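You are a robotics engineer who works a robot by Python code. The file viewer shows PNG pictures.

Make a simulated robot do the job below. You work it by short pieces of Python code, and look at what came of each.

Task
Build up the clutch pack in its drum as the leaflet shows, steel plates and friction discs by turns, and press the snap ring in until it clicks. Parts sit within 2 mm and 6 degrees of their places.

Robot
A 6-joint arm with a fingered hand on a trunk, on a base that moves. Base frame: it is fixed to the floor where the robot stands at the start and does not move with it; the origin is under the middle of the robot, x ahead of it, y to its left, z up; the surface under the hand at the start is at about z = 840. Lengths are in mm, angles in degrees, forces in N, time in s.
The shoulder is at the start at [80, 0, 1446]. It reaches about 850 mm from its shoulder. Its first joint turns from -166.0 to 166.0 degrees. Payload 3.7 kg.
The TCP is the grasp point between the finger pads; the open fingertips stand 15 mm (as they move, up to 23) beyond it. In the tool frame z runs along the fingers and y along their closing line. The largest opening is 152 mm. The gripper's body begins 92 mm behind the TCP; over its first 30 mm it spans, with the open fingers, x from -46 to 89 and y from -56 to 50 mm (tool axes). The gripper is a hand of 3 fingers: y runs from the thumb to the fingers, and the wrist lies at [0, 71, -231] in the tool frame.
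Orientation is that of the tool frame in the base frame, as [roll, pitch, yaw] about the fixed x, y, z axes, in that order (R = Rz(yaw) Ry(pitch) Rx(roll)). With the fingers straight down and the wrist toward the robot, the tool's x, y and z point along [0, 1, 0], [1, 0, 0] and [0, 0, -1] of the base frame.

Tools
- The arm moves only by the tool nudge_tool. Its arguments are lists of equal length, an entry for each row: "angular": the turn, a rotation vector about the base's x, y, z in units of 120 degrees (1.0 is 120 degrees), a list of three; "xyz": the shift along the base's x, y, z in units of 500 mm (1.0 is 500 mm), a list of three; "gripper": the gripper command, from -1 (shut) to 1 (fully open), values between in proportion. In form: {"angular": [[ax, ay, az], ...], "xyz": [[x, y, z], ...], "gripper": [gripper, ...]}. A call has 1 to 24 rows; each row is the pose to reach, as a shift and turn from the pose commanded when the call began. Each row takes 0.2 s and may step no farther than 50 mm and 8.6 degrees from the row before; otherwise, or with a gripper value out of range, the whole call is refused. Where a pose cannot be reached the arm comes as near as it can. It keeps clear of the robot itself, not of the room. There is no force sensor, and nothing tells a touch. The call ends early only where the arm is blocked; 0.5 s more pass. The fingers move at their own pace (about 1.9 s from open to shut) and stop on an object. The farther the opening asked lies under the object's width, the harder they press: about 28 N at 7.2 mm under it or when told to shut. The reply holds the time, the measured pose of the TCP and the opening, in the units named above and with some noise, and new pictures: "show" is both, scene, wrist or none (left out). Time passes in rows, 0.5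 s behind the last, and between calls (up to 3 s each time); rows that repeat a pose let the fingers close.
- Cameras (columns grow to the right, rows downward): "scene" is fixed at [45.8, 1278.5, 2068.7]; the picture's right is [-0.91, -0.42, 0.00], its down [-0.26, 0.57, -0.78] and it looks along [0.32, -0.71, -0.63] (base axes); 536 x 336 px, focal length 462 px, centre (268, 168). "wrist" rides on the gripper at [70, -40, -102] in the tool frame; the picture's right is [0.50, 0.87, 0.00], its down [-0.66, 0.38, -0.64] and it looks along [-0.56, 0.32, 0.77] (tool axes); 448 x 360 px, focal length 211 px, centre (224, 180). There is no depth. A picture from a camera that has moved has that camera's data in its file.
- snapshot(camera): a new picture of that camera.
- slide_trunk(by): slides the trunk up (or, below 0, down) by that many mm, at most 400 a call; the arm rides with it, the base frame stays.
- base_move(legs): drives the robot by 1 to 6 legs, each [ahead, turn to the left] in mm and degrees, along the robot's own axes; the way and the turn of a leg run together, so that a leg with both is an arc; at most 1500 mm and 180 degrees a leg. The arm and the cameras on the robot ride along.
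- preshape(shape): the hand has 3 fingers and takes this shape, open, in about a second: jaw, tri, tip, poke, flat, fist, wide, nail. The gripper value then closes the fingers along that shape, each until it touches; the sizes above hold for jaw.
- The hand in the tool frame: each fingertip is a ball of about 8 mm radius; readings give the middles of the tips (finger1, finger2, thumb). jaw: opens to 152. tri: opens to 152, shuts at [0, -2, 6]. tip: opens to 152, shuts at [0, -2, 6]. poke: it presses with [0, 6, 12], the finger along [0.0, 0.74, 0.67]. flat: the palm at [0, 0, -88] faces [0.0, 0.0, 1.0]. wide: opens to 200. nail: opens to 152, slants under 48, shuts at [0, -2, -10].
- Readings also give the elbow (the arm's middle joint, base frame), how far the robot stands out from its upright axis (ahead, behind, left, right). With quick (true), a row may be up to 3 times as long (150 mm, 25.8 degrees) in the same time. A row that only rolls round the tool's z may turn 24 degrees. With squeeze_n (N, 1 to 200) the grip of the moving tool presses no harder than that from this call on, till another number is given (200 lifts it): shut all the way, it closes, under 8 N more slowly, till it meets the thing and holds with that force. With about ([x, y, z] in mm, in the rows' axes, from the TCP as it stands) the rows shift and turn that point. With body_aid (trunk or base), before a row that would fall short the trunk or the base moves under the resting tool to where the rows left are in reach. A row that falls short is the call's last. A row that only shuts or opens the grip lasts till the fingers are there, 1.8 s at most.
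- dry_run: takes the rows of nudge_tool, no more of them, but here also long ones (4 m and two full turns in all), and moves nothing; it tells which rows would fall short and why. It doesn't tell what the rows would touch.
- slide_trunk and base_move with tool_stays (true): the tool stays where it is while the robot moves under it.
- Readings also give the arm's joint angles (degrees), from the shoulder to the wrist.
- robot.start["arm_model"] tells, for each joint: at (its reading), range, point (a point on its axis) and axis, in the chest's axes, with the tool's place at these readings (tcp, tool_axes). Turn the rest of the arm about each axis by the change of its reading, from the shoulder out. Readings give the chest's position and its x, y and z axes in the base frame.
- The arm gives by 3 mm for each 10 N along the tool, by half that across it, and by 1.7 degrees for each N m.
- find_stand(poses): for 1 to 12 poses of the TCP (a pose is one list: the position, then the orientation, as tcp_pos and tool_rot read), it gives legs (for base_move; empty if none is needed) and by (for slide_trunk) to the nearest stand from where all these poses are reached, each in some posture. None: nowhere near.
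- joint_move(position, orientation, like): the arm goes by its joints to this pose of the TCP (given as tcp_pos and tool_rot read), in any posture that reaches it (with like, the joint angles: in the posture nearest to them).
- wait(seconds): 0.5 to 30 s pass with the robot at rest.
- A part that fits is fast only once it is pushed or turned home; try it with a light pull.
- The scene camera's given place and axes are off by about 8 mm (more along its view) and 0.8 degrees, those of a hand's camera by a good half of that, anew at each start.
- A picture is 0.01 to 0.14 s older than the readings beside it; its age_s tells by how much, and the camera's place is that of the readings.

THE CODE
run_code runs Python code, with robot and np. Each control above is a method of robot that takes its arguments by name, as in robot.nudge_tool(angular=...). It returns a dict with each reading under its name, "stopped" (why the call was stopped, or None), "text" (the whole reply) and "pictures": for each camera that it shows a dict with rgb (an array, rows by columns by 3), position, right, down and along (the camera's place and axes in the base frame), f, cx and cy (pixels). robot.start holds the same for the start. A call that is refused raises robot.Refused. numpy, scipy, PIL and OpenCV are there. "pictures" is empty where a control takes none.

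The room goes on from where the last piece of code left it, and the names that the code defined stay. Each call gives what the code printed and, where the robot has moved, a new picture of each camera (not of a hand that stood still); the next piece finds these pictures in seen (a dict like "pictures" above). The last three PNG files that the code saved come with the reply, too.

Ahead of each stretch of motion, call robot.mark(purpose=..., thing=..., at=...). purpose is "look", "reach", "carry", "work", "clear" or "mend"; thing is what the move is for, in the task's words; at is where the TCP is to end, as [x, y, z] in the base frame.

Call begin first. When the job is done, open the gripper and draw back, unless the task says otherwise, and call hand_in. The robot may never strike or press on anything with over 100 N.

Request:
begin()

```text
The code runs in /workdir/runs/start0.
clock: 0.0
tcp_pos: [535.6, -42.2, 922.7]
tool_rot: [-180.0, -0.1, 90.0]
gripper_width: 152.1
shape: jaw
fingertips: [[73.6, 42.2, 6.5], [-72.7, 41.8, 5.8], [0.1, -84.2, 5.7]]
joint angles: [4.5, 50.1, 0.0, 25.2, -3.2, -115.2, -4.8]
elbow: [361.3, -24.0, 1253.8]
trunk travel left (down, up): [-806.0, 34.0]
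robot x, y, heading: [-1.2, -3.1, 0.2]
stands out: [660.0, 268.0, 304.0, 304.0]
chest position: [0.4, 0.2, 1445.9]
chest axes: [[1.0, -0.0002, 0.0], [0.0002, 1.0, 0.0003], [0.0, -0.0003, 1.0]]
at 0 s; pictures: scene, wrist
```

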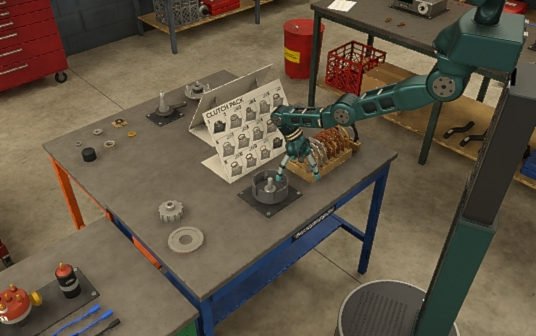

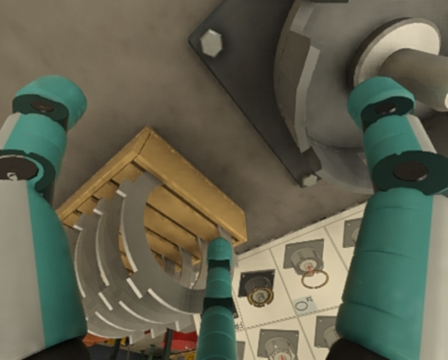

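```python
from PIL import Image
import cv2, json
print({k:v for k,v in robot.start.items() if k not in('pictures','text')})
P=robot.start['pictures']
for k,v in P.items(): print(k,{a:b for a,b in v.items() if a!='rgb'})
def up(rgb,box=None,s=4,name='a.png'):
    im=Image.fromarray(np.asarray(rgb).astype('uint8'))
    if box: im=im.crop(box)
    im=im.resize((int(im.width*s),int(im.height*s)),Image.BICUBIC); im.save(name)
up(P['scene']['rgb'],(140,55,380,265),5,'a.png')
up(P['wrist']['rgb'],None,3,'b.png')
```

```text
{'stopped': None, 'clock': 0.0, 'tcp_pos': [535.6, -42.2, 922.7], 'tool_rot': [-180.0, -0.1, 90.0], 'gripper_width': 152.1, 'shape': 'jaw', 'fingertips': [[73.6, 42.2, 6.5], [-72.7, 41.8, 5.8], [0.1, -84.2, 5.7]], 'joint angles': [4.5, 50.1, 0.0, 25.2, -3.2, -115.2, -4.8], 'elbow': [361.3, -24.0, 1253.8], 'trunk travel left (down, up)': [-806.0, 34.0], 'robot x, y, heading': [-1.2, -3.1, 0.2], 'stands out': [660.0, 268.0, 304.0, 304.0], 'chest position': [0.4, 0.2, 1445.9], 'chest axes': [[1.0, -0.0002, 0.0], [0.0002, 1.0, 0.0003], [0.0, -0.0003, 1.0]], 'arm_model': {'at': [4.48, 50.1, 0.0, 25.15, -3.19, -115.18, -4.75], 'range': [[-164.0, 164.0], [-66.0, 124.0], [0.0, 0.0], [2.0, 147.0], [-164.0, 164.0], [-115.0, 55.0], [-172.0, 172.0]], 'point': [[80.0, 0.5, 98.3], [80.0, 0.4, 0.1], [158.4, -5.7, -65.6], [363.5, -21.8, -192.0], [435.3, -27.5, -247.2], [606.9, -40.9, -292.5], [561.9, -41.0, -346.0]], 'axis': [[0.0, -0.0003, -1.0], [-0.0781, -0.9969, 0.0003], [0.0, 0.0, 0.0], [-0.0781, -0.9969, 0.0003], [0.9641, -0.0756, -0.2545], [-0.0638, -0.9965, 0.0542], [-0.6434, -0.0004, -0.7656]], 'slides': [False, False, False, False, False, False, False], 'tcp': [536.0, -41.1, -523.0], 'tool_axes': [[0.0004, 1.0, -0.0009], [1.0, -0.0004, -0.0008], [-0.0008, -0.0009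, -1.0]]}}
scene {'position': array([  45.8, 1278.5, 2068.7]), 'right': array([-0.9091, -0.4167,  0.    ]), 'down': array([-0.2616,  0.5708, -0.7783]), 'along': array([ 0.3243, -0.7075, -0.6279]), 'f': 461.6, 'cx': 268.0, 'cy': 168.0, 'age_s': 0.117}
wrist {'position': array([ 495.1,   28.2, 1025.2]), 'right': array([ 8.662e-01,  4.997e-01, -8.000e-04]), 'down': array([ 0.383 , -0.6628,  0.6435]), 'along': array([ 0.321 , -0.5576, -0.7655]), 'f': 210.6, 'cx': 224.0, 'cy': 180.0, 'age_s': 0.094}
at 0 s; pictures: a.png, b.png
```

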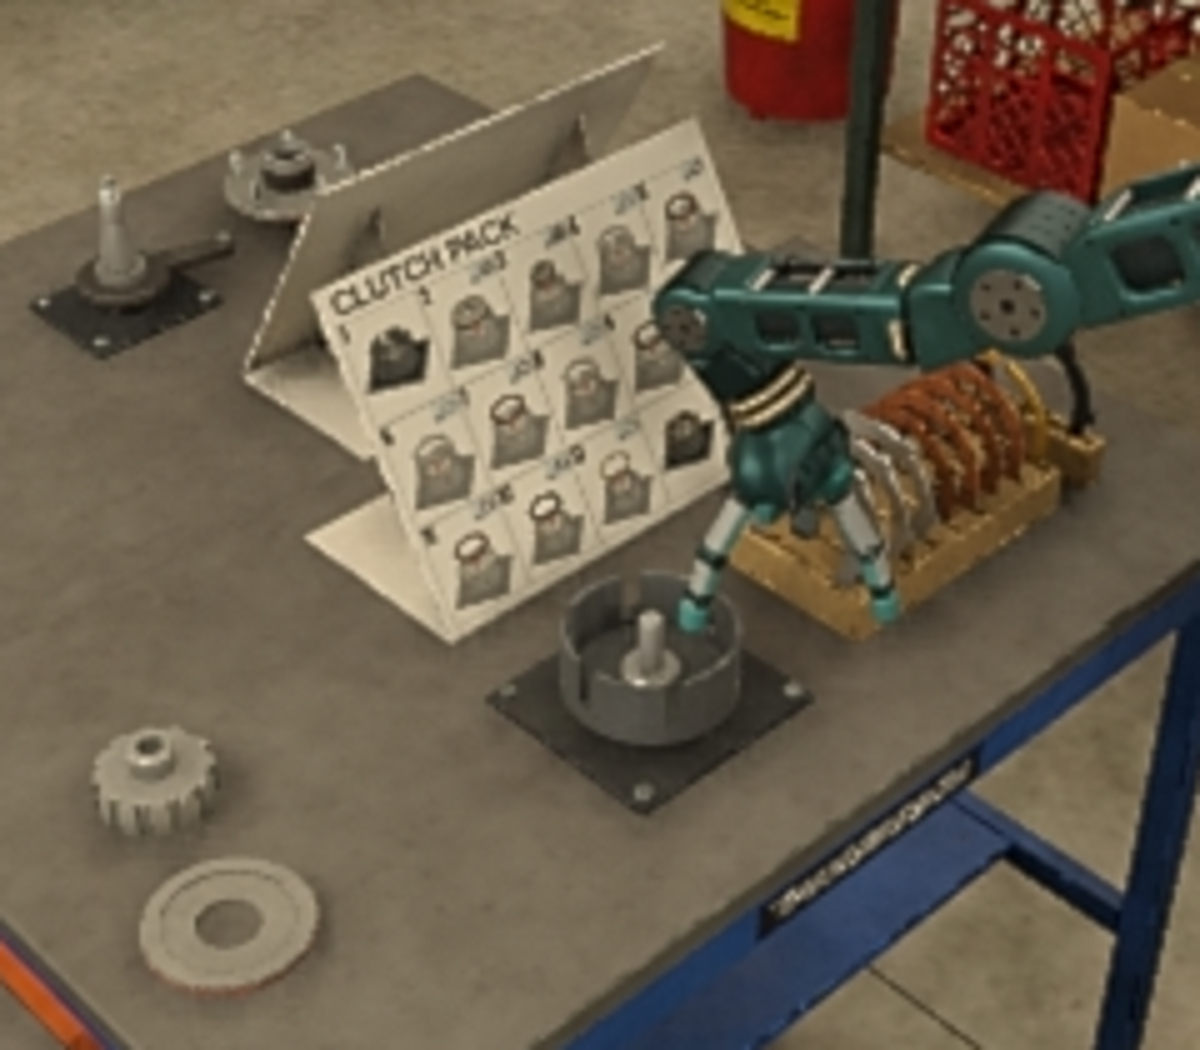

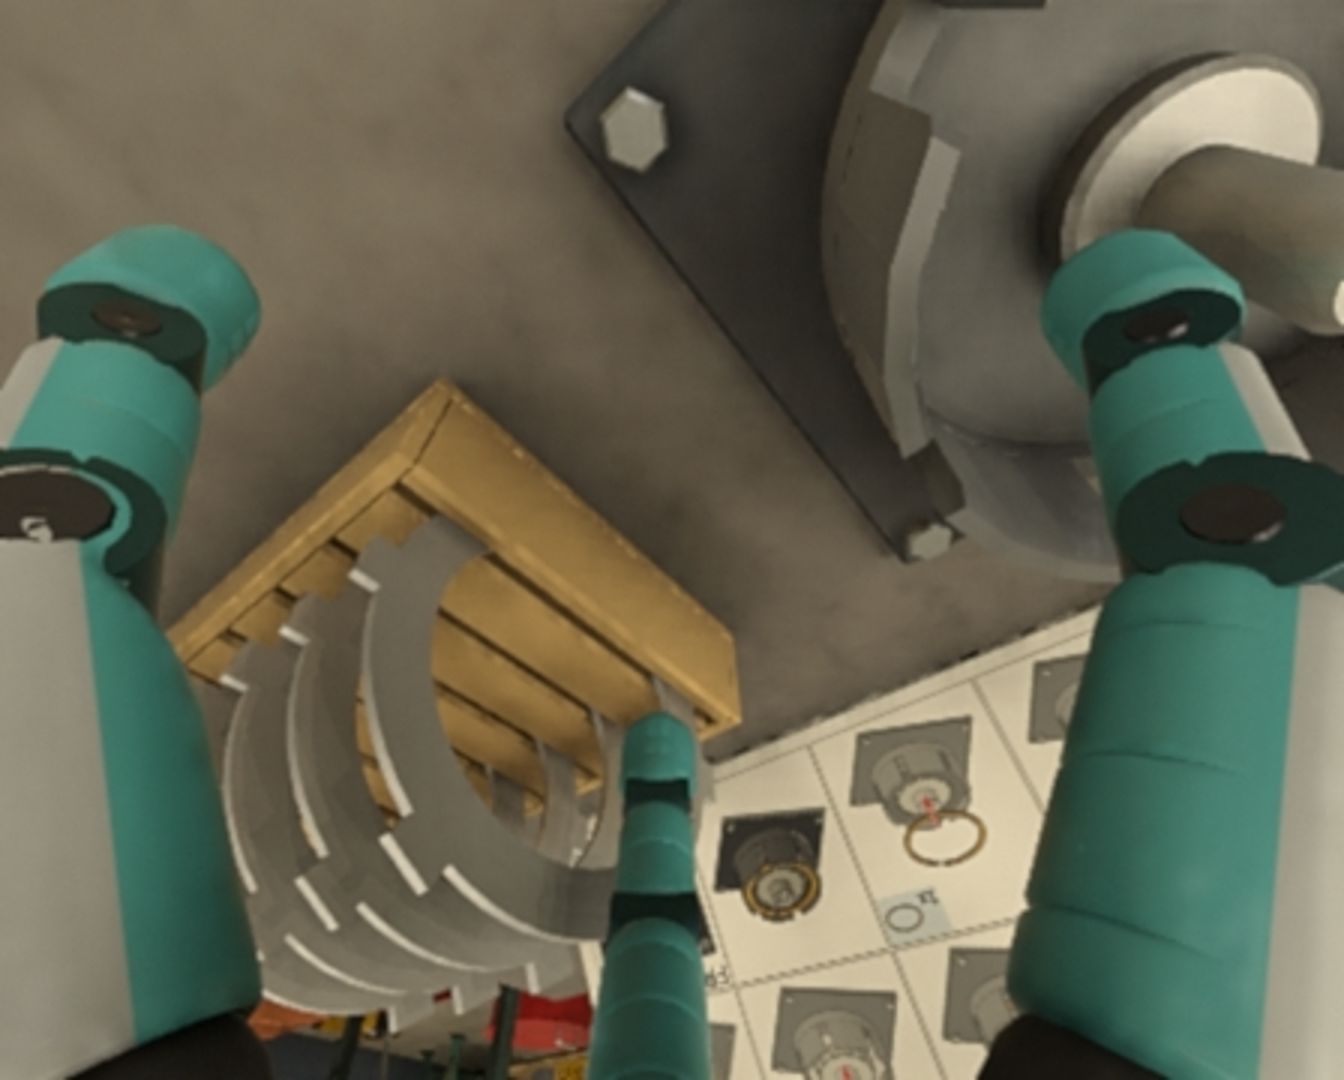

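```python
from scipy.spatial.transform import Rotation as Rot
def snap(cam,n=6):
    ims=[]
    for i in range(n):
        r=robot.snapshot(camera=cam); p=r['pictures'][cam]; ims.append(np.asarray(p['rgb']).astype(float))
    p=dict(p); p['rgb']=np.mean(ims,0); return p
def ray(p,u,v):
    d=np.array(p['along'])+np.array(p['right'])*(u-p['cx'])/p['f']+np.array(p['down'])*(v-p['cy'])/p['f']
    return np.array(p['position'],float),d/np.linalg.norm(d)
def onz(p,u,v,z):
    o,d=ray(p,u,v); return o+d*(z-o[2])/d[2]
def proj(p,X):
    X=np.asarray(X,float)-np.array(p['position']); z=X@np.array(p['along'])
    return np.stack([p['cx']+p['f']*(X@np.array(p['right']))/z,p['cy']+p['f']*(X@np.array(p['down']))/z],-1)
r=robot.snapshot(camera='scene'); print(r['text'])
S0=snap('scene',12); W0=snap('wrist',8)
print(robot.snapshot(camera='scene')['text'])
up(S0['rgb'],(195,70,300,190),10,'a.png')
up(S0['rgb'],(280,110,375,195),12,'b.png')
up(S0['rgb'],(145,160,315,265),8,'c.png')
for n,(u,v,z) in dict(drum=(270,194,850),hub=(171,213,850),piston=(186,240,845),pl1=(237.3,194,846),pl2=(268.6,217,846),pl3=(302.5,194.5,846),rack=(312,183,840),rack2=(352,157,840),lf1=(230.6,183,840),lf2=(201,163,840)).items(): print(n,onz(S0,u,v,z).round(0))
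```

```text
taken
taken
drum [600.  50. 850.]
hub [894. 301. 850.]
piston [773. 389. 845.]
pl1 [719. 100. 846.]
pl2 [554. 164. 846.]
pl3 [485.  -5. 846.]
rack [477. -92. 840.]
rack2 [ 379. -328.  840.]
lf1 [778.  46. 840.]
lf2 [956. -17. 840.]
at 0 s; pictures: a.png, b.png, c.png
```

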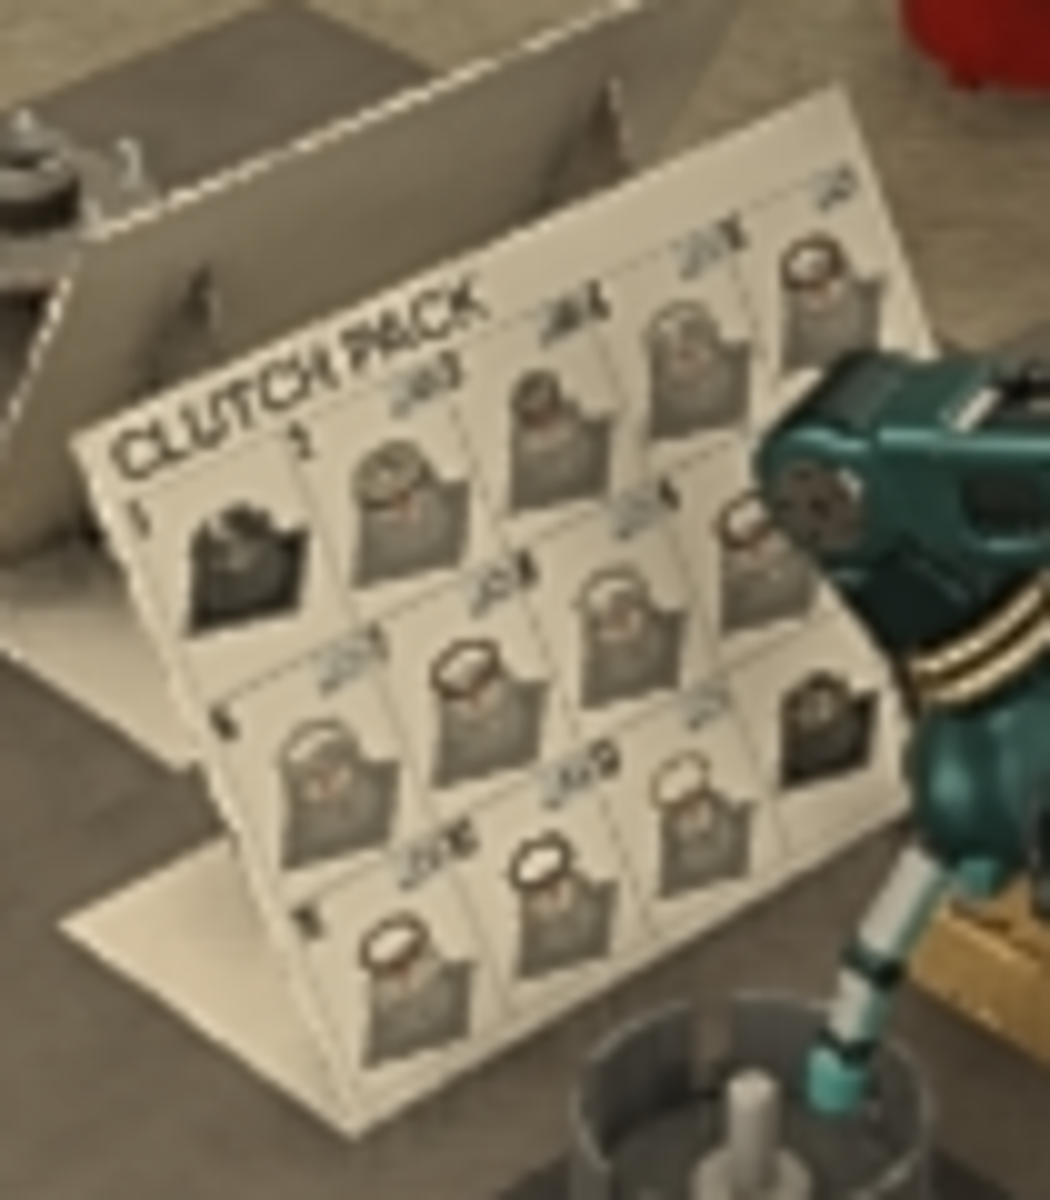

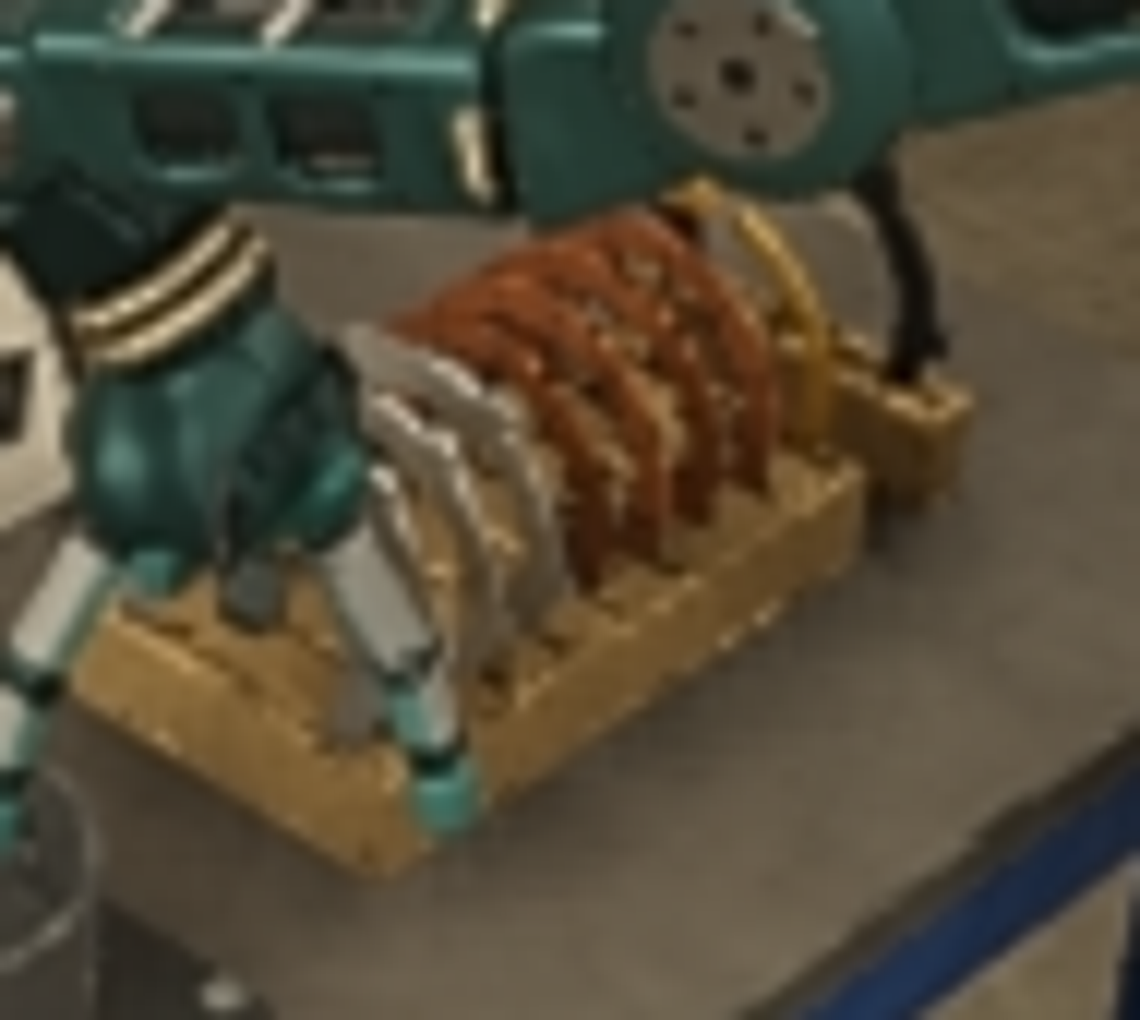

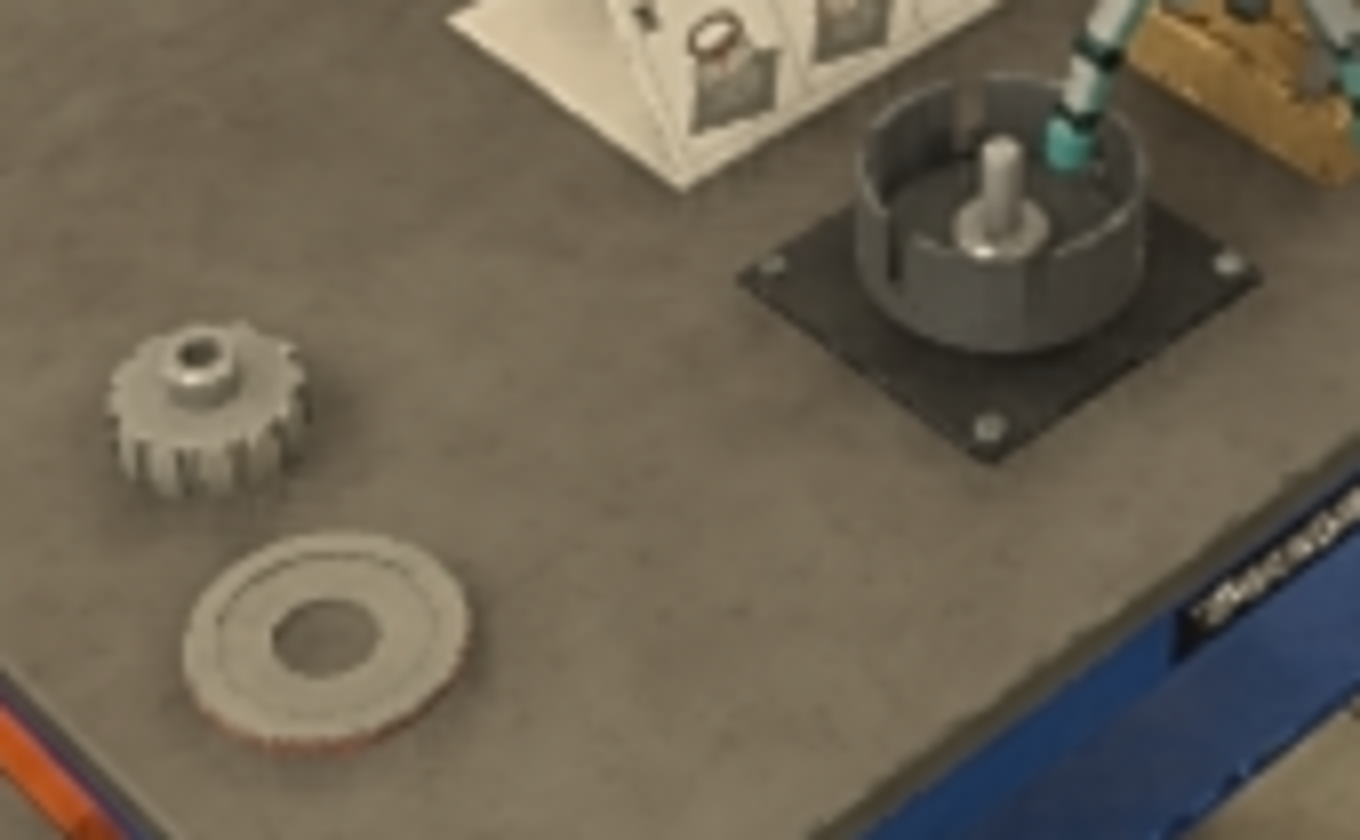

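```python
up(W0['rgb'][::-1,::-1],(60,0,240,150),7,'a.png')
up(W0['rgb'],(40,110,260,360),5,'b.png')
up(W0['rgb'],(180,0,448,210),5,'c.png')
for n,(u,v,z) in dict(t1=(397,153,840),t2=(198,299,840),t3=(43,143,840),t4=(223,70,840)).items(): print(n,onz(S0,u,v,z).round(0))
AM=robot.start['arm_model']
IDX=[0,1,3,4,5,6]
q_at=np.array(AM['at'])[IDX]; PT=np.array(AM['point'])[IDX]; AX=np.array(AM['axis'])[IDX]; AX/=np.linalg.norm(AX,axis=1)[:,None]
RG=np.array(AM['range'])[IDX]
R_at=np.array(AM['tool_axes']).T; p_at=np.array(AM['tcp'])
def fk(q,full=False):
    R=np.eye(3); t=np.zeros(3); pts=[]
    for i in range(6):
        pts.append(R@PT[i]+t)
        Ri=Rot.from_rotvec(AX[i]*np.radians(q[i]-q_at[i])).as_matrix()
        t=R@(PT[i]-Ri@PT[i])+t; R=R@Ri
    if full: return R@p_at+t,R@R_at,np.array(pts)
    return R@p_at+t,R@R_at
for q in ([0,0,0,0,0,0],[0,0,90,0,0,0],[0,90,0,0,0,0]):
    p,R,pts=fk(q,True); print(q,p.round(0),R.round(2).tolist(),pts.round(0).tolist())
```

```text
t1 [ 206. -439.  840.]
t2 [607. 580. 840.]
t3 [1685.  156.  840.]
t4 [1290. -814.  840.]
[0, 0, 0, 0, 0, 0] [ 174.    0. -825.] [[-0.0, 0.77, 0.64], [1.0, 0.0, -0.0], [-0.0, 0.64, -0.77]] [[80.0, 0.0, 98.0], [80.0, 0.0, 0.0], [115.0, 0.0, -341.0], [80.0, 0.0, -425.0], [80.0, 0.0, -603.0], [80.0, 0.0, -673.0]]
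[0, 0, 90, 0, 0, 0] [ 599.    0. -282.] [[-0.0, -0.64, 0.77], [1.0, 0.0, 0.0], [-0.0, 0.77, 0.64]] [[80.0, 0.0, 98.0], [80.0, 0.0, 0.0], [115.0, 0.0, -341.0], [199.0, 0.0, -376.0], [377.0, 0.0, -376.0], [447.0, 0.0, -376.0]]
[0, 90, 0, 0, 0, 0] [905.   1.  94.] [[-0.0, -0.64, 0.77], [1.0, 0.0, 0.0], [-0.0, 0.77, 0.64]] [[80.0, 0.0, 98.0], [80.0, 0.0, 0.0], [421.0, 0.0, 35.0], [505.0, 0.0, 0.0], [683.0, 0.0, 0.0], [753.0, 0.0, 0.0]]
at 0 s; pictures: a.png, b.png, c.png
```

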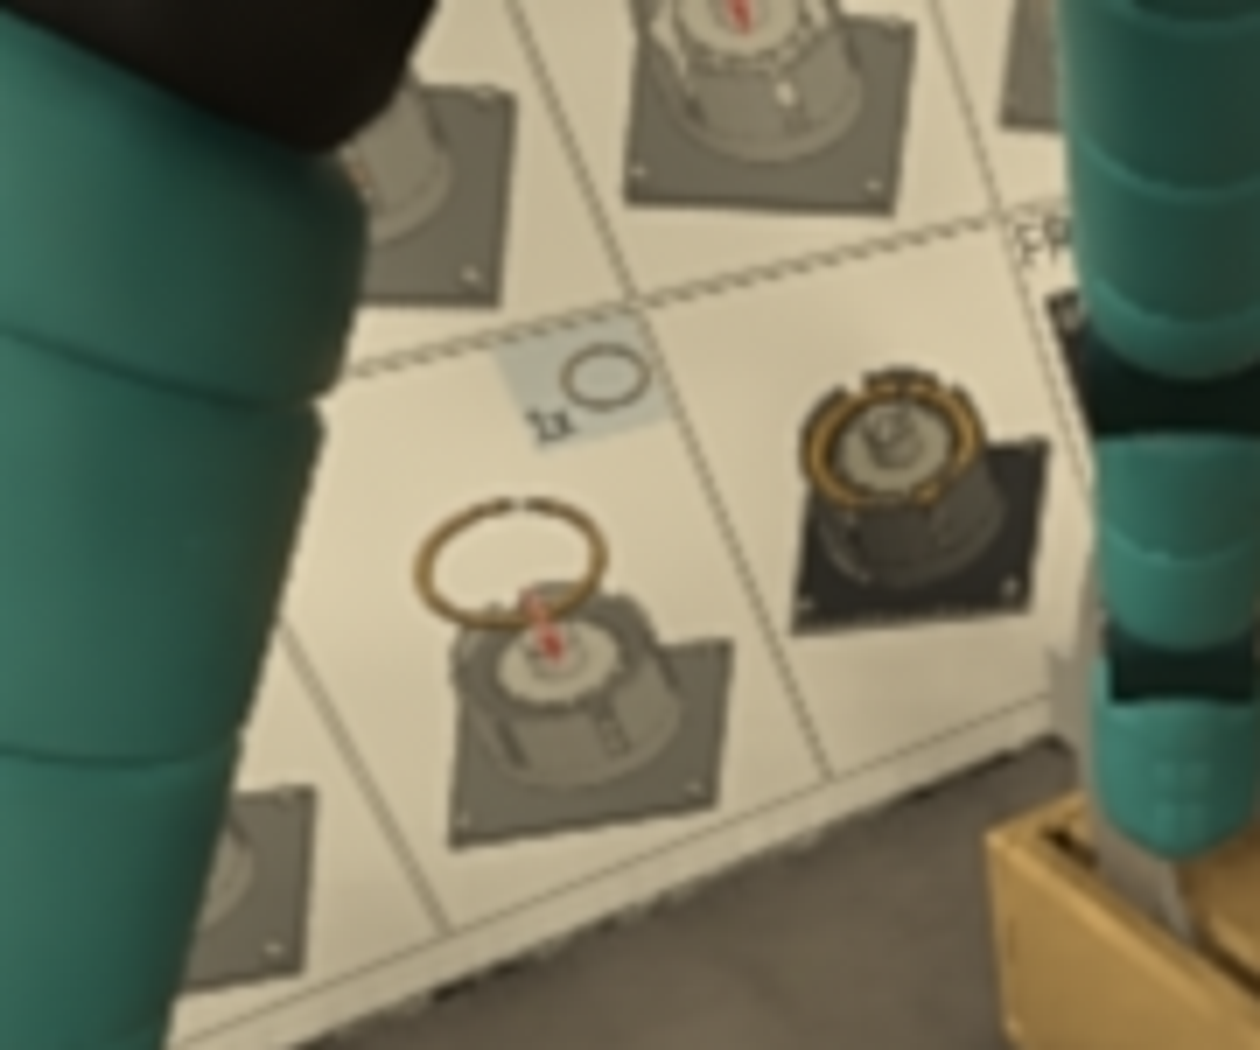

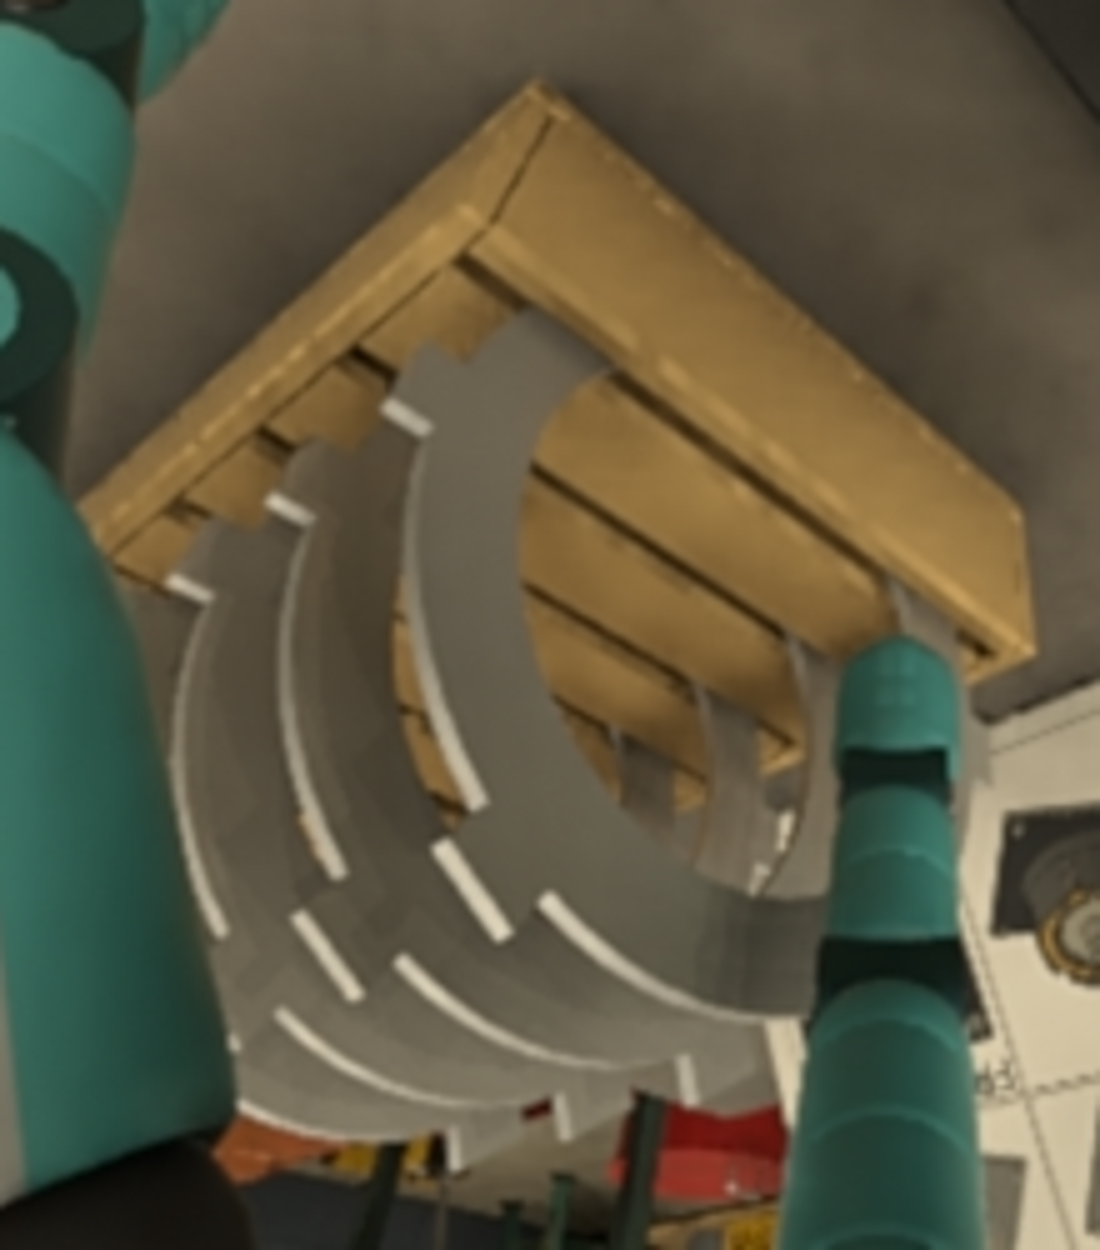

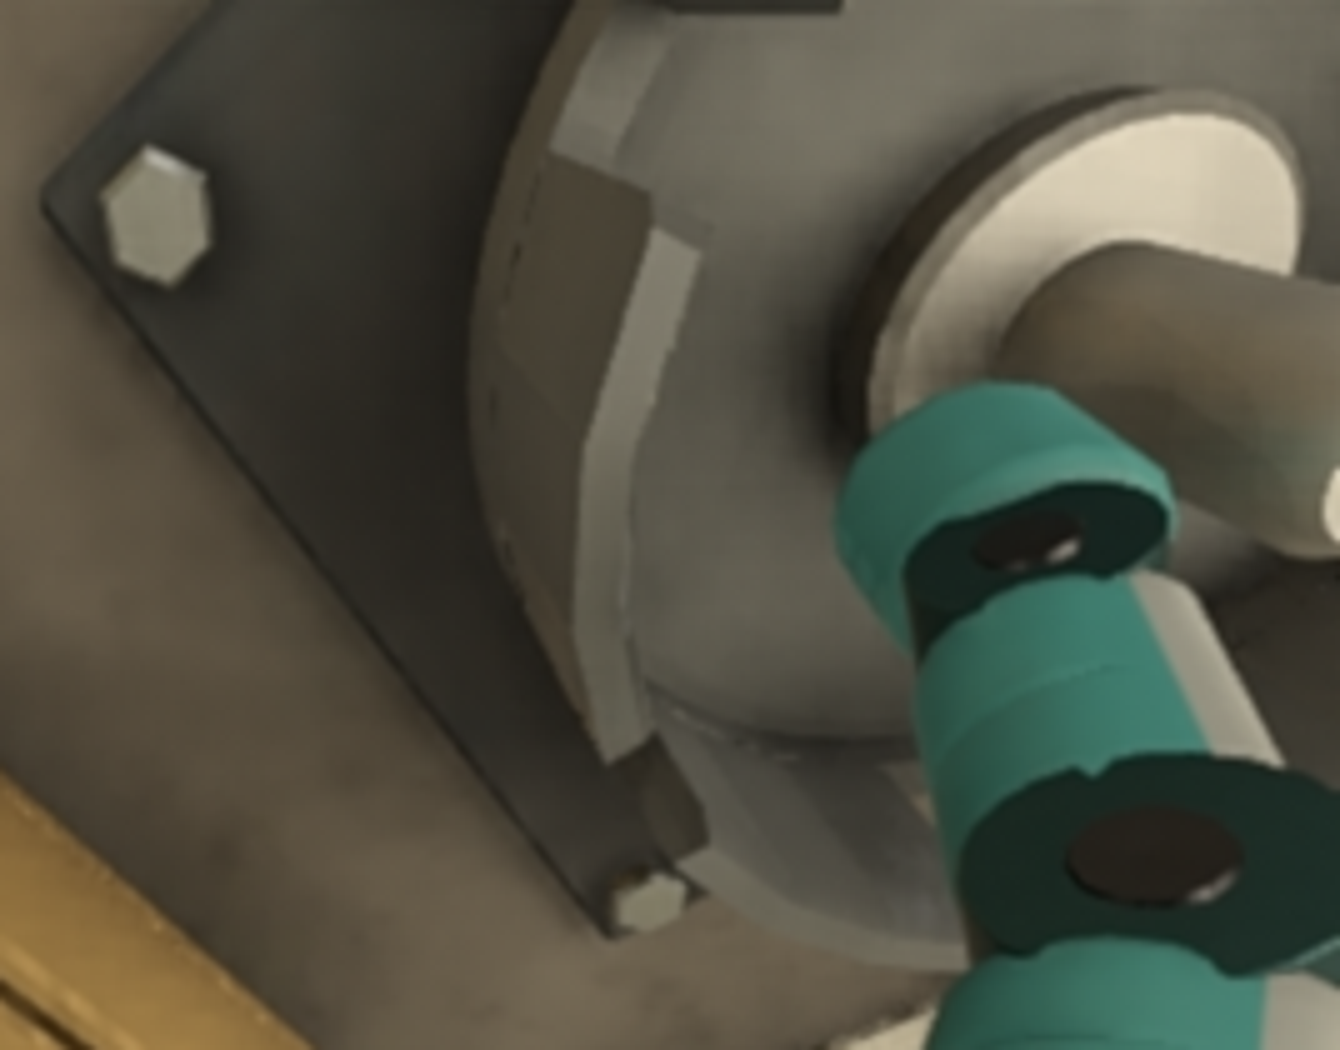

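```python
from scipy.optimize import least_squares
TH=np.radians(-22.3)
U=np.array([np.cos(TH),np.sin(TH),0]); V=np.array([-np.sin(TH),np.cos(TH),0]); K=np.array([0,0,1.])
TB=np.stack([U,V,K],1)
def W(u,v,z): return U*u+V*v+K*z
def T(p): return np.asarray(p)@TB
def onplane(p,u,v,n,c):
    o,d=ray(p,u,v); return o+d*(c-o@n)/(d@n)
tl=onplane(S0,202,113.5,V,337); print('tl',T(tl)); print('tr',T(onz(S0,278.5,78.5,tl[2])))
def tri(obs):
    A=np.zeros((3,3));b=np.zeros(3)
    for p,u,v in obs:
        o,d=ray(p,u,v); M=np.eye(3)-np.outer(d,d); A+=M;b+=M@o
    X=np.linalg.solve(A,b); return X,[np.round(proj(p,X)-[u,v],1).tolist() for p,u,v in obs]
for n,(a,b,z) in dict(rackc=(147.8,126.5,840),rackc2=(244,213,840),plc=(188.5,40,846),plc2=(302,187,846)).items(): print(n,T(onz(W0,a,b,z)).round(1))
def Rof(rpy): return Rot.from_euler('xyz',rpy,degrees=True).as_matrix()
def rpy(R): return Rot.from_matrix(R).as_euler('xyz',degrees=True)
def ik(p,R,q0,chest,Rc=np.eye(3)):
    pl=Rc.T@(np.asarray(p)-chest); Rl=Rc.T@R
    def f(q):
        a,B=fk(q); return np.r_[a-pl,200*Rot.from_matrix(B@Rl.T).as_rotvec()]
    s=least_squares(f,np.clip(q0,RG[:,0]+.01,RG[:,1]-.01),bounds=(RG[:,0],RG[:,1]))
    return s.x,np.linalg.norm(s.fun)
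def Ryz(y,z):
    z=np.asarray(z,float);z=z/np.linalg.norm(z); y=np.asarray(y,float);y=y-z*(y@z);y/=np.linalg.norm(y)
    return np.stack([np.cross(y,z),y,z],1)
def rz(a): return Rot.from_euler('z',a,degrees=True).as_matrix()
def rax(ax,a): return Rot.from_rotvec(np.asarray(ax,float)/np.linalg.norm(ax)*np.radians(a)).as_matrix()
R0=Rof(robot.start['tool_rot']); p0=np.array(robot.start['tcp_pos'])
CP=R0.T@(W0['position']-p0); CR=R0.T@np.stack([W0['right'],W0['down'],W0['along']],1)
print(CP,CR.T)
def camat(p,R):
    M=R@CR; return dict(position=p+R@CP,right=M[:,0],down=M[:,1],along=M[:,2],f=210.6,cx=224.,cy=180.)
print(robot.find_stand(poses=[list(W(714,617,900))+list(rpy(Ryz(-U,-K))),list(W(569,652,855))+list(rpy(Ryz(-U,-K))),list(W(539,271,920))+list(rpy(Ryz(-U,-K)))])['text'])
```

```text
tl [ 858.89528237  337.         1100.09821976]
tr [ 860.70110622  -81.66684098 1100.09821976]
rackc [474. 102. 840.]
rackc2 [631.7 104.7 840. ]
plc [447.8 181.5 846. ]
plc2 [629.2 185.9 846. ]
[  70.57878893  -40.5        -102.37697277] [[ 0.49969784  0.8662      0.00167214]
 [-0.66167587  0.383      -0.64465582]
 [-0.5589352   0.321       0.76452564]]
legs: [[0.0, 31.0], [437.3, 0.0], [0.0, -31.0]]
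by: -100.0
at 0 s; pictures: scene, wrist
```

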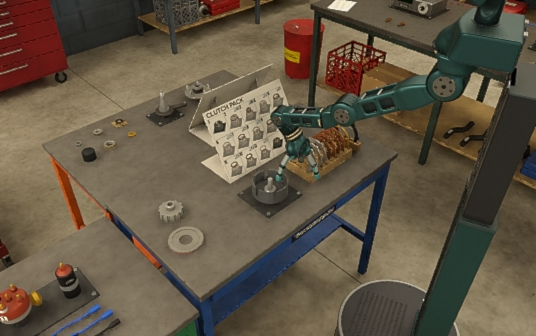

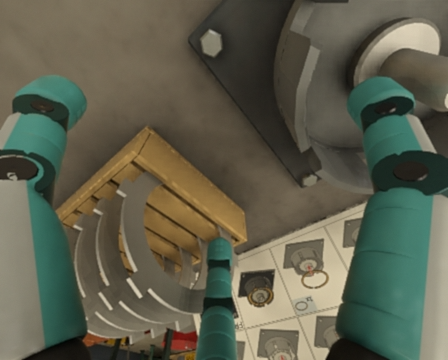

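```python
def circ(c,r,a=U,b=V,n=72,t0=0,t1=360):
    t=np.radians(np.linspace(t0,t1,n+1)); return np.asarray(c)+r*(np.outer(np.cos(t),a)+np.outer(np.sin(t),b))
def overlay(p,curves,s=3,box=None,name=None,gain=1.0,th=1):
    im=np.clip(np.asarray(p['rgb'])*gain,0,255).astype('uint8')
    if box is None: box=(0,0,im.shape[1],im.shape[0])
    im=im[box[1]:box[3],box[0]:box[2]]
    im=cv2.resize(im,None,fx=s,fy=s,interpolation=cv2.INTER_CUBIC)
    for c in curves:
        col=(0,255,0)
        if isinstance(c,tuple): c,col=c
        c=np.atleast_2d(c)
        ok=(c-p['position'])@p['along']>10
        x=(proj(p,c)-box[:2])*s-0.5+OFF*s
        if len(c)==1:
            if ok[0]: cv2.circle(im,tuple(np.round(x[0]).astype(int).tolist()),3,col,1)
        for i in range(len(c)-1):
            if ok[i] and ok[i+1] and np.abs(x[i:i+2]).max()<2e4: cv2.line(im,tuple(np.round(x[i]*16).astype(int).tolist()),tuple(np.round(x[i+1]*16).astype(int).tolist()),col,th,cv2.LINE_AA,4)
    if name: Image.fromarray(im).save(name)
    return im
OFF=0.0  # pixel coordinates: pixel i spans i..i+1
def LF(a,b): return W(703+157*b,337-419*a,840+260*b)
world=[(np.array([LF(a,0),LF(a,.9)]),(255,0,0)) for a in np.linspace(0,1,6)]+[(np.array([LF(0,b),LF(1,b)]),(255,0,0)) for b in (0,.3,.6,.9)]
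world+=[circ(W(539,273,900),70),circ(W(539,273,850),70)]+[(circ(W(553,v,908),63,U,K),(0,0,255)) for v in (90,0,-90,-150,-200)]+[circ(W(569,652,850),62),circ(W(714,617,870),45)]
bg=np.asarray(W0['rgb']).copy()
msk=np.zeros((360,448),np.uint8)
for poly in ([(15,100),(55,75),(87,100),(55,205),(88,335),(88,360),(0,360),(0,130)],[(347,100),(380,76),(414,100),(448,165),(448,360),(330,360),(372,192)],[(208,240),(232,240),(238,360),(196,360)]): cv2.fillPoly(msk,[np.array(poly)],1)
bg[:]=200; bg[msk>0]=(0,90,80)
ch0=np.array(robot.start['chest position']); q0=np.array(robot.start['joint angles'])[IDX]
ims=[]
for (u,v,z,a,t) in [(540,130,1030,10,0),(560,170,1040,30,15),(560,240,1040,50,15),(550,300,1020,90,10),(550,300,1000,120,0),(560,200,1050,38,30)]:
    R=rax(V,-t)@rz(a)@R0; c=camat(W(u,v,z),R); c['rgb']=bg; ims.append(overlay(c,world,1)); q,e=ik(W(u,v,z),R,q0,ch0); print(q.round(0),round(e,1))
Image.fromarray(np.vstack([np.hstack(ims[:3]),np.hstack(ims[3:])])).save('a.png'); print(T(p0))
```

```text
[   8.   70.    2.  -12. -115.  -19.] 19.3
[  -0.   62.   22.  -26. -115.  -30.] 45.6
[  -9.   50.   48.  -37. -115.  -48.] 24.2
[ -17.   45.   56.  -46. -103.  -79.] 0.0
[ -14.   43.   56.  -38.  -88. -108.] 0.0
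[  -7.   29.   86.  -39. -115.  -41.] 28.1
[511.5553751  164.19286893 922.7       ]
at 0 s; pictures: a.png
```

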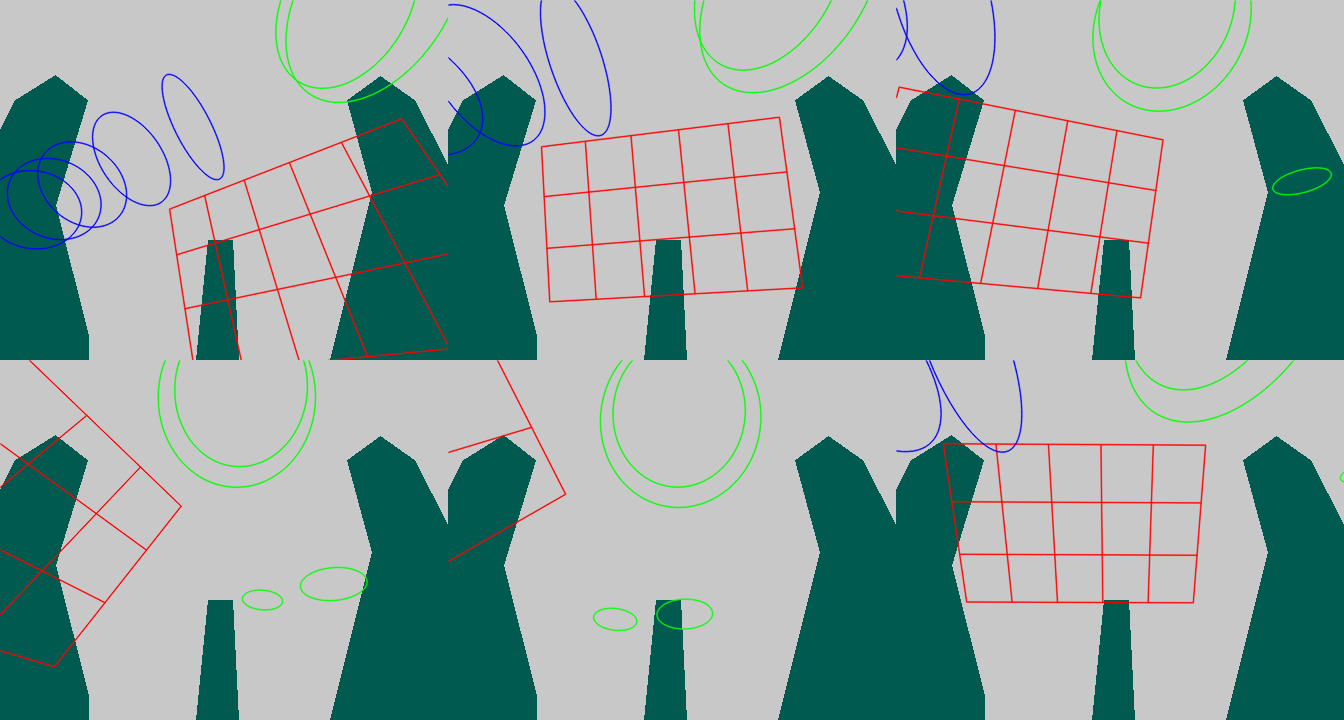

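```python
ims=[]
for (u,v,z,a,t) in [(560,150,1020,20,35),(580,150,1030,30,40),(560,190,1010,40,25),(560,200,1030,55,20),(550,250,1000,70,10),(530,310,990,110,0)]:
    R=rax(V,-t)@rz(a)@R0; c=camat(W(u,v,z),R); c['rgb']=bg; ims.append(overlay(c,world,1)); q,e=ik(W(u,v,z),R,q0,ch0); print(q.round(0),round(e,1),T(c['position']).round(0))
Image.fromarray(np.vstack([np.hstack(ims[:3]),np.hstack(ims[3:])])).save('a.png')
```

```text
[  -0.   23.   91.  -29. -115.  -25.] 18.0 [ 438.  175. 1060.]
[  -2.   25.   91.  -36. -113.  -33.] 0.0 [ 452.  161. 1057.]
[  -5.   32.   76.  -37. -115.  -42.] 13.9 [ 443.  187. 1069.]
[  -7.   35.   75.  -43. -115.  -60.] 9.8 [ 452.  176. 1100.]
[ -11.   43.   57.  -41. -110.  -66.] 0.0 [ 465.  207. 1089.]
[-17.  44.  53. -40. -93. -97.] 0.0 [ 505.  233. 1092.]
at 0 s; pictures: a.png
```

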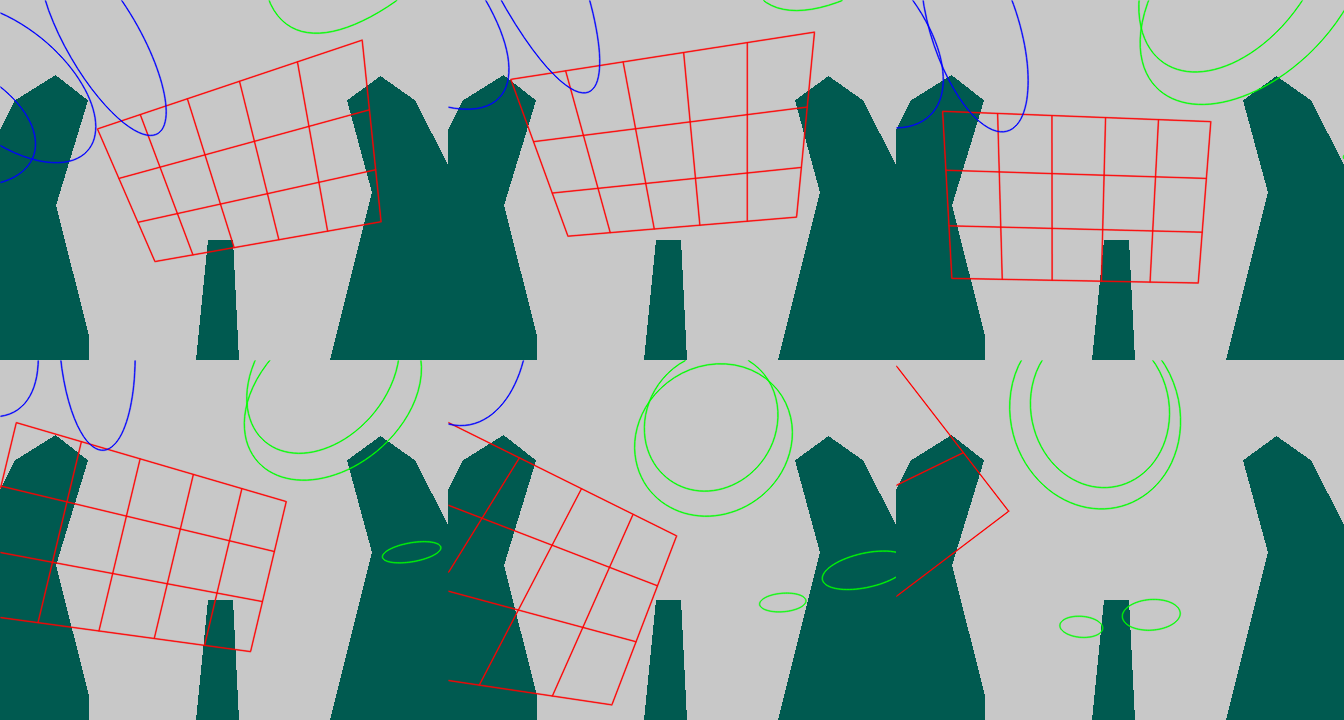

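```python
from scipy.interpolate import PchipInterpolator
from scipy.spatial.transform import Slerp
ST={'r':robot.start,'g':1.0}
LOG=[]
def upd(r):
    if 'tcp_pos' in r: ST['r']=r; LOG.append({k:v for k,v in r.items() if k not in('pictures','text')})
    return r
def cur(): r=ST['r']; return np.array(r['tcp_pos'],float),Rof(r['tool_rot'])
def curq(): return np.array(ST['r']['joint angles'])[IDX]
def chest(): r=ST['r']; return np.array(r['chest position'],float),np.array(r['chest axes']).T
def g_of(w): return float(np.clip(w/76.-1,-1,1))
def path(wps,start=None,g0=None,vmm=40,vdeg=7.5,nmin=1,ease=True):
    """wps: list of (p,R,g). Returns rows (p,R,g) on a smooth curve through them."""
    p,R=start if start else cur(); g=ST['g'] if g0 is None else g0
    Ps=[p];Rs=[R];Gs=[g];s=[0]
    for w in wps:
        d=max(np.linalg.norm(w[0]-Ps[-1])/vmm,np.degrees(Rot.from_matrix(w[1]@Rs[-1].T).magnitude())/vdeg,0.05)
        s.append(s[-1]+d);Ps.append(np.asarray(w[0],float));Rs.append(w[1]);Gs.append(w[2] if len(w)>2 and w[2] is not None else Gs[-1])
    fp=PchipInterpolator(s,Ps); fr=Slerp(s,Rot.from_matrix(Rs))
    n=max(nmin,int(np.ceil(s[-1])))
    while True:
        x=np.linspace(0,1,n+1)
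        if ease and n>3:
            w=np.ones(n); w[0]=.6; w[-1]=.5; x=np.r_[0,np.cumsum(w)]/w.sum()
        t=np.clip(x*s[-1],0,s[-1]); PP=fp(t); RR=fr(t)
        if np.linalg.norm(np.diff(PP,axis=0),axis=1).max()<min(49,vmm*1.2) and np.degrees((RR[1:]*RR[:-1].inv()).magnitude()).max()<min(8.4,vdeg*1.15): break
        n+=1
    GG=np.interp(t,s,Gs)
    return [(PP[i],RR[i].as_matrix(),float(GG[i])) for i in range(1,n+1)]
def args(rows,start=None):
    p,R=start if start else cur()
    return dict(angular=[(Rot.from_matrix(r[1]@R.T).as_rotvec(degrees=True)/120).tolist() for r in rows],xyz=[((r[0]-p)/500).tolist() for r in rows],gripper=[float(np.clip(r[2],-1,1)) for r in rows])
def tips(p,R,g):
    rr=8+76*(g+1)/2
    return p+np.array([[.866*rr,.5*rr,6],[-.866*rr,.5*rr,6],[0,-rr,6]])@R.T
def check(rows,q=None,ch=None,pr=True,showtips=False):
    q=curq() if q is None else q; c,Rc=ch if ch else chest(); out=[]
    for p,R,g in rows:
        q,e=ik(p,R,q,c,Rc); out.append((q,e))
        if pr: print(T(p).round(0),q.round(0),round(e,1),*( [T(tips(p,R,g)).round(0).tolist()] if showtips else []))
    return out
def brief(r):
    p,R=cur(); print('t',r.get('clock'),'stopped',r['stopped'],'uvz',T(p).round(1),'rot',r['tool_rot'],'w',r['gripper_width'],'q',r['joint angles'],'chest',r['chest position'])
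def run(rows,start=None,**kw):
    start=start if start else cur()
    for i in range(0,len(rows),24):
        ch=rows[i:i+24]
        r=upd(robot.nudge_tool(**args(ch,start),**kw)); ST['g']=ch[-1][2]; ST['cmd']=ch[-1][:2]; start=ch[-1][:2]
        if r['stopped']: print(r['text']); break
    brief(r); return r
def PA(u,v,z,a,t): return (W(u,v,z),rax(V,-t)@rz(a)@R0,1.0)
rows=path([PA(522,170,945,6,8),PA(570,180,995,22,30),PA(630,165,1040,32,45)])
check(rows,showtips=True)
print(robot.dry_run(**args(rows))['text'])
c=camat(*rows[-1][:2]); c['rgb']=bg; overlay(c,world,2,name='a.png')
print(tri([(S0,270.3,178,),(W0,452,96)]))
```

```text
[516. 167. 933.] [   4.   50.   27.   -6. -115.   -6.] 10.0 [[523.0, 251.0, 928.0], [585.0, 119.0, 932.0], [440.0, 131.0, 923.0]]
[525. 171. 950.] [   2.   49.   32.  -10. -115.   -9.] 22.9 [[527.0, 255.0, 944.0], [598.0, 129.0, 957.0], [454.0, 130.0, 931.0]]
[537. 175. 964.] [   0.   44.   44.  -15. -115.  -12.] 30.3 [[533.0, 258.0, 955.0], [611.0, 138.0, 980.0], [472.0, 127.0, 939.0]]
[551. 177. 977.] [  -1.   33.   67.  -21. -115.  -18.] 25.4 [[541.0, 260.0, 966.0], [625.0, 147.0, 1002.0], [492.0, 124.0, 947.0]]
[567. 180. 992.] [  -2.   31.   75.  -26. -115.  -22.] 12.6 [[553.0, 261.0, 977.0], [640.0, 156.0, 1026.0], [516.0, 122.0, 957.0]]
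[ 587.  178. 1010.] [  -3.   31.   78.  -31. -114.  -25.] 0.0 [[570.0, 258.0, 990.0], [658.0, 161.0, 1052.0], [545.0, 116.0, 972.0]]
[ 615.  170. 1029.] [  -3.   31.   80.  -36. -108.  -28.] 0.0 [[595.0, 248.0, 1004.0], [681.0, 159.0, 1080.0], [580.0, 104.0, 991.0]]
[ 630.  165. 1040.] [  -2.   31.   80.  -37. -105.  -29.] 0.0 [[610.0, 242.0, 1011.0], [693.0, 157.0, 1095.0], [600.0, 97.0, 1001.0]]
would fall short: row 1, 2, 3, 4, 5, 6, 7, 8 (row 1: joint 5 at its end (1 is at the shoulder); short by 11.0 mm and 4.0 degrees; another posture of the arm reaches the last pose; with body_aid the robot looks for a place from which the rows are in reach)
fingertips at the last pose, as now bent (base frame): [[656.0, -7.0, 1011.0], [701.0, -118.0, 1095.0], [592.0, -137.0, 1001.0]]
(array([598.17491044,  50.60876727, 931.77693467]), [[0.2, 0.3], [1.9, 2.8]])
at 0 s; pictures: scene, wrist, a.png
```

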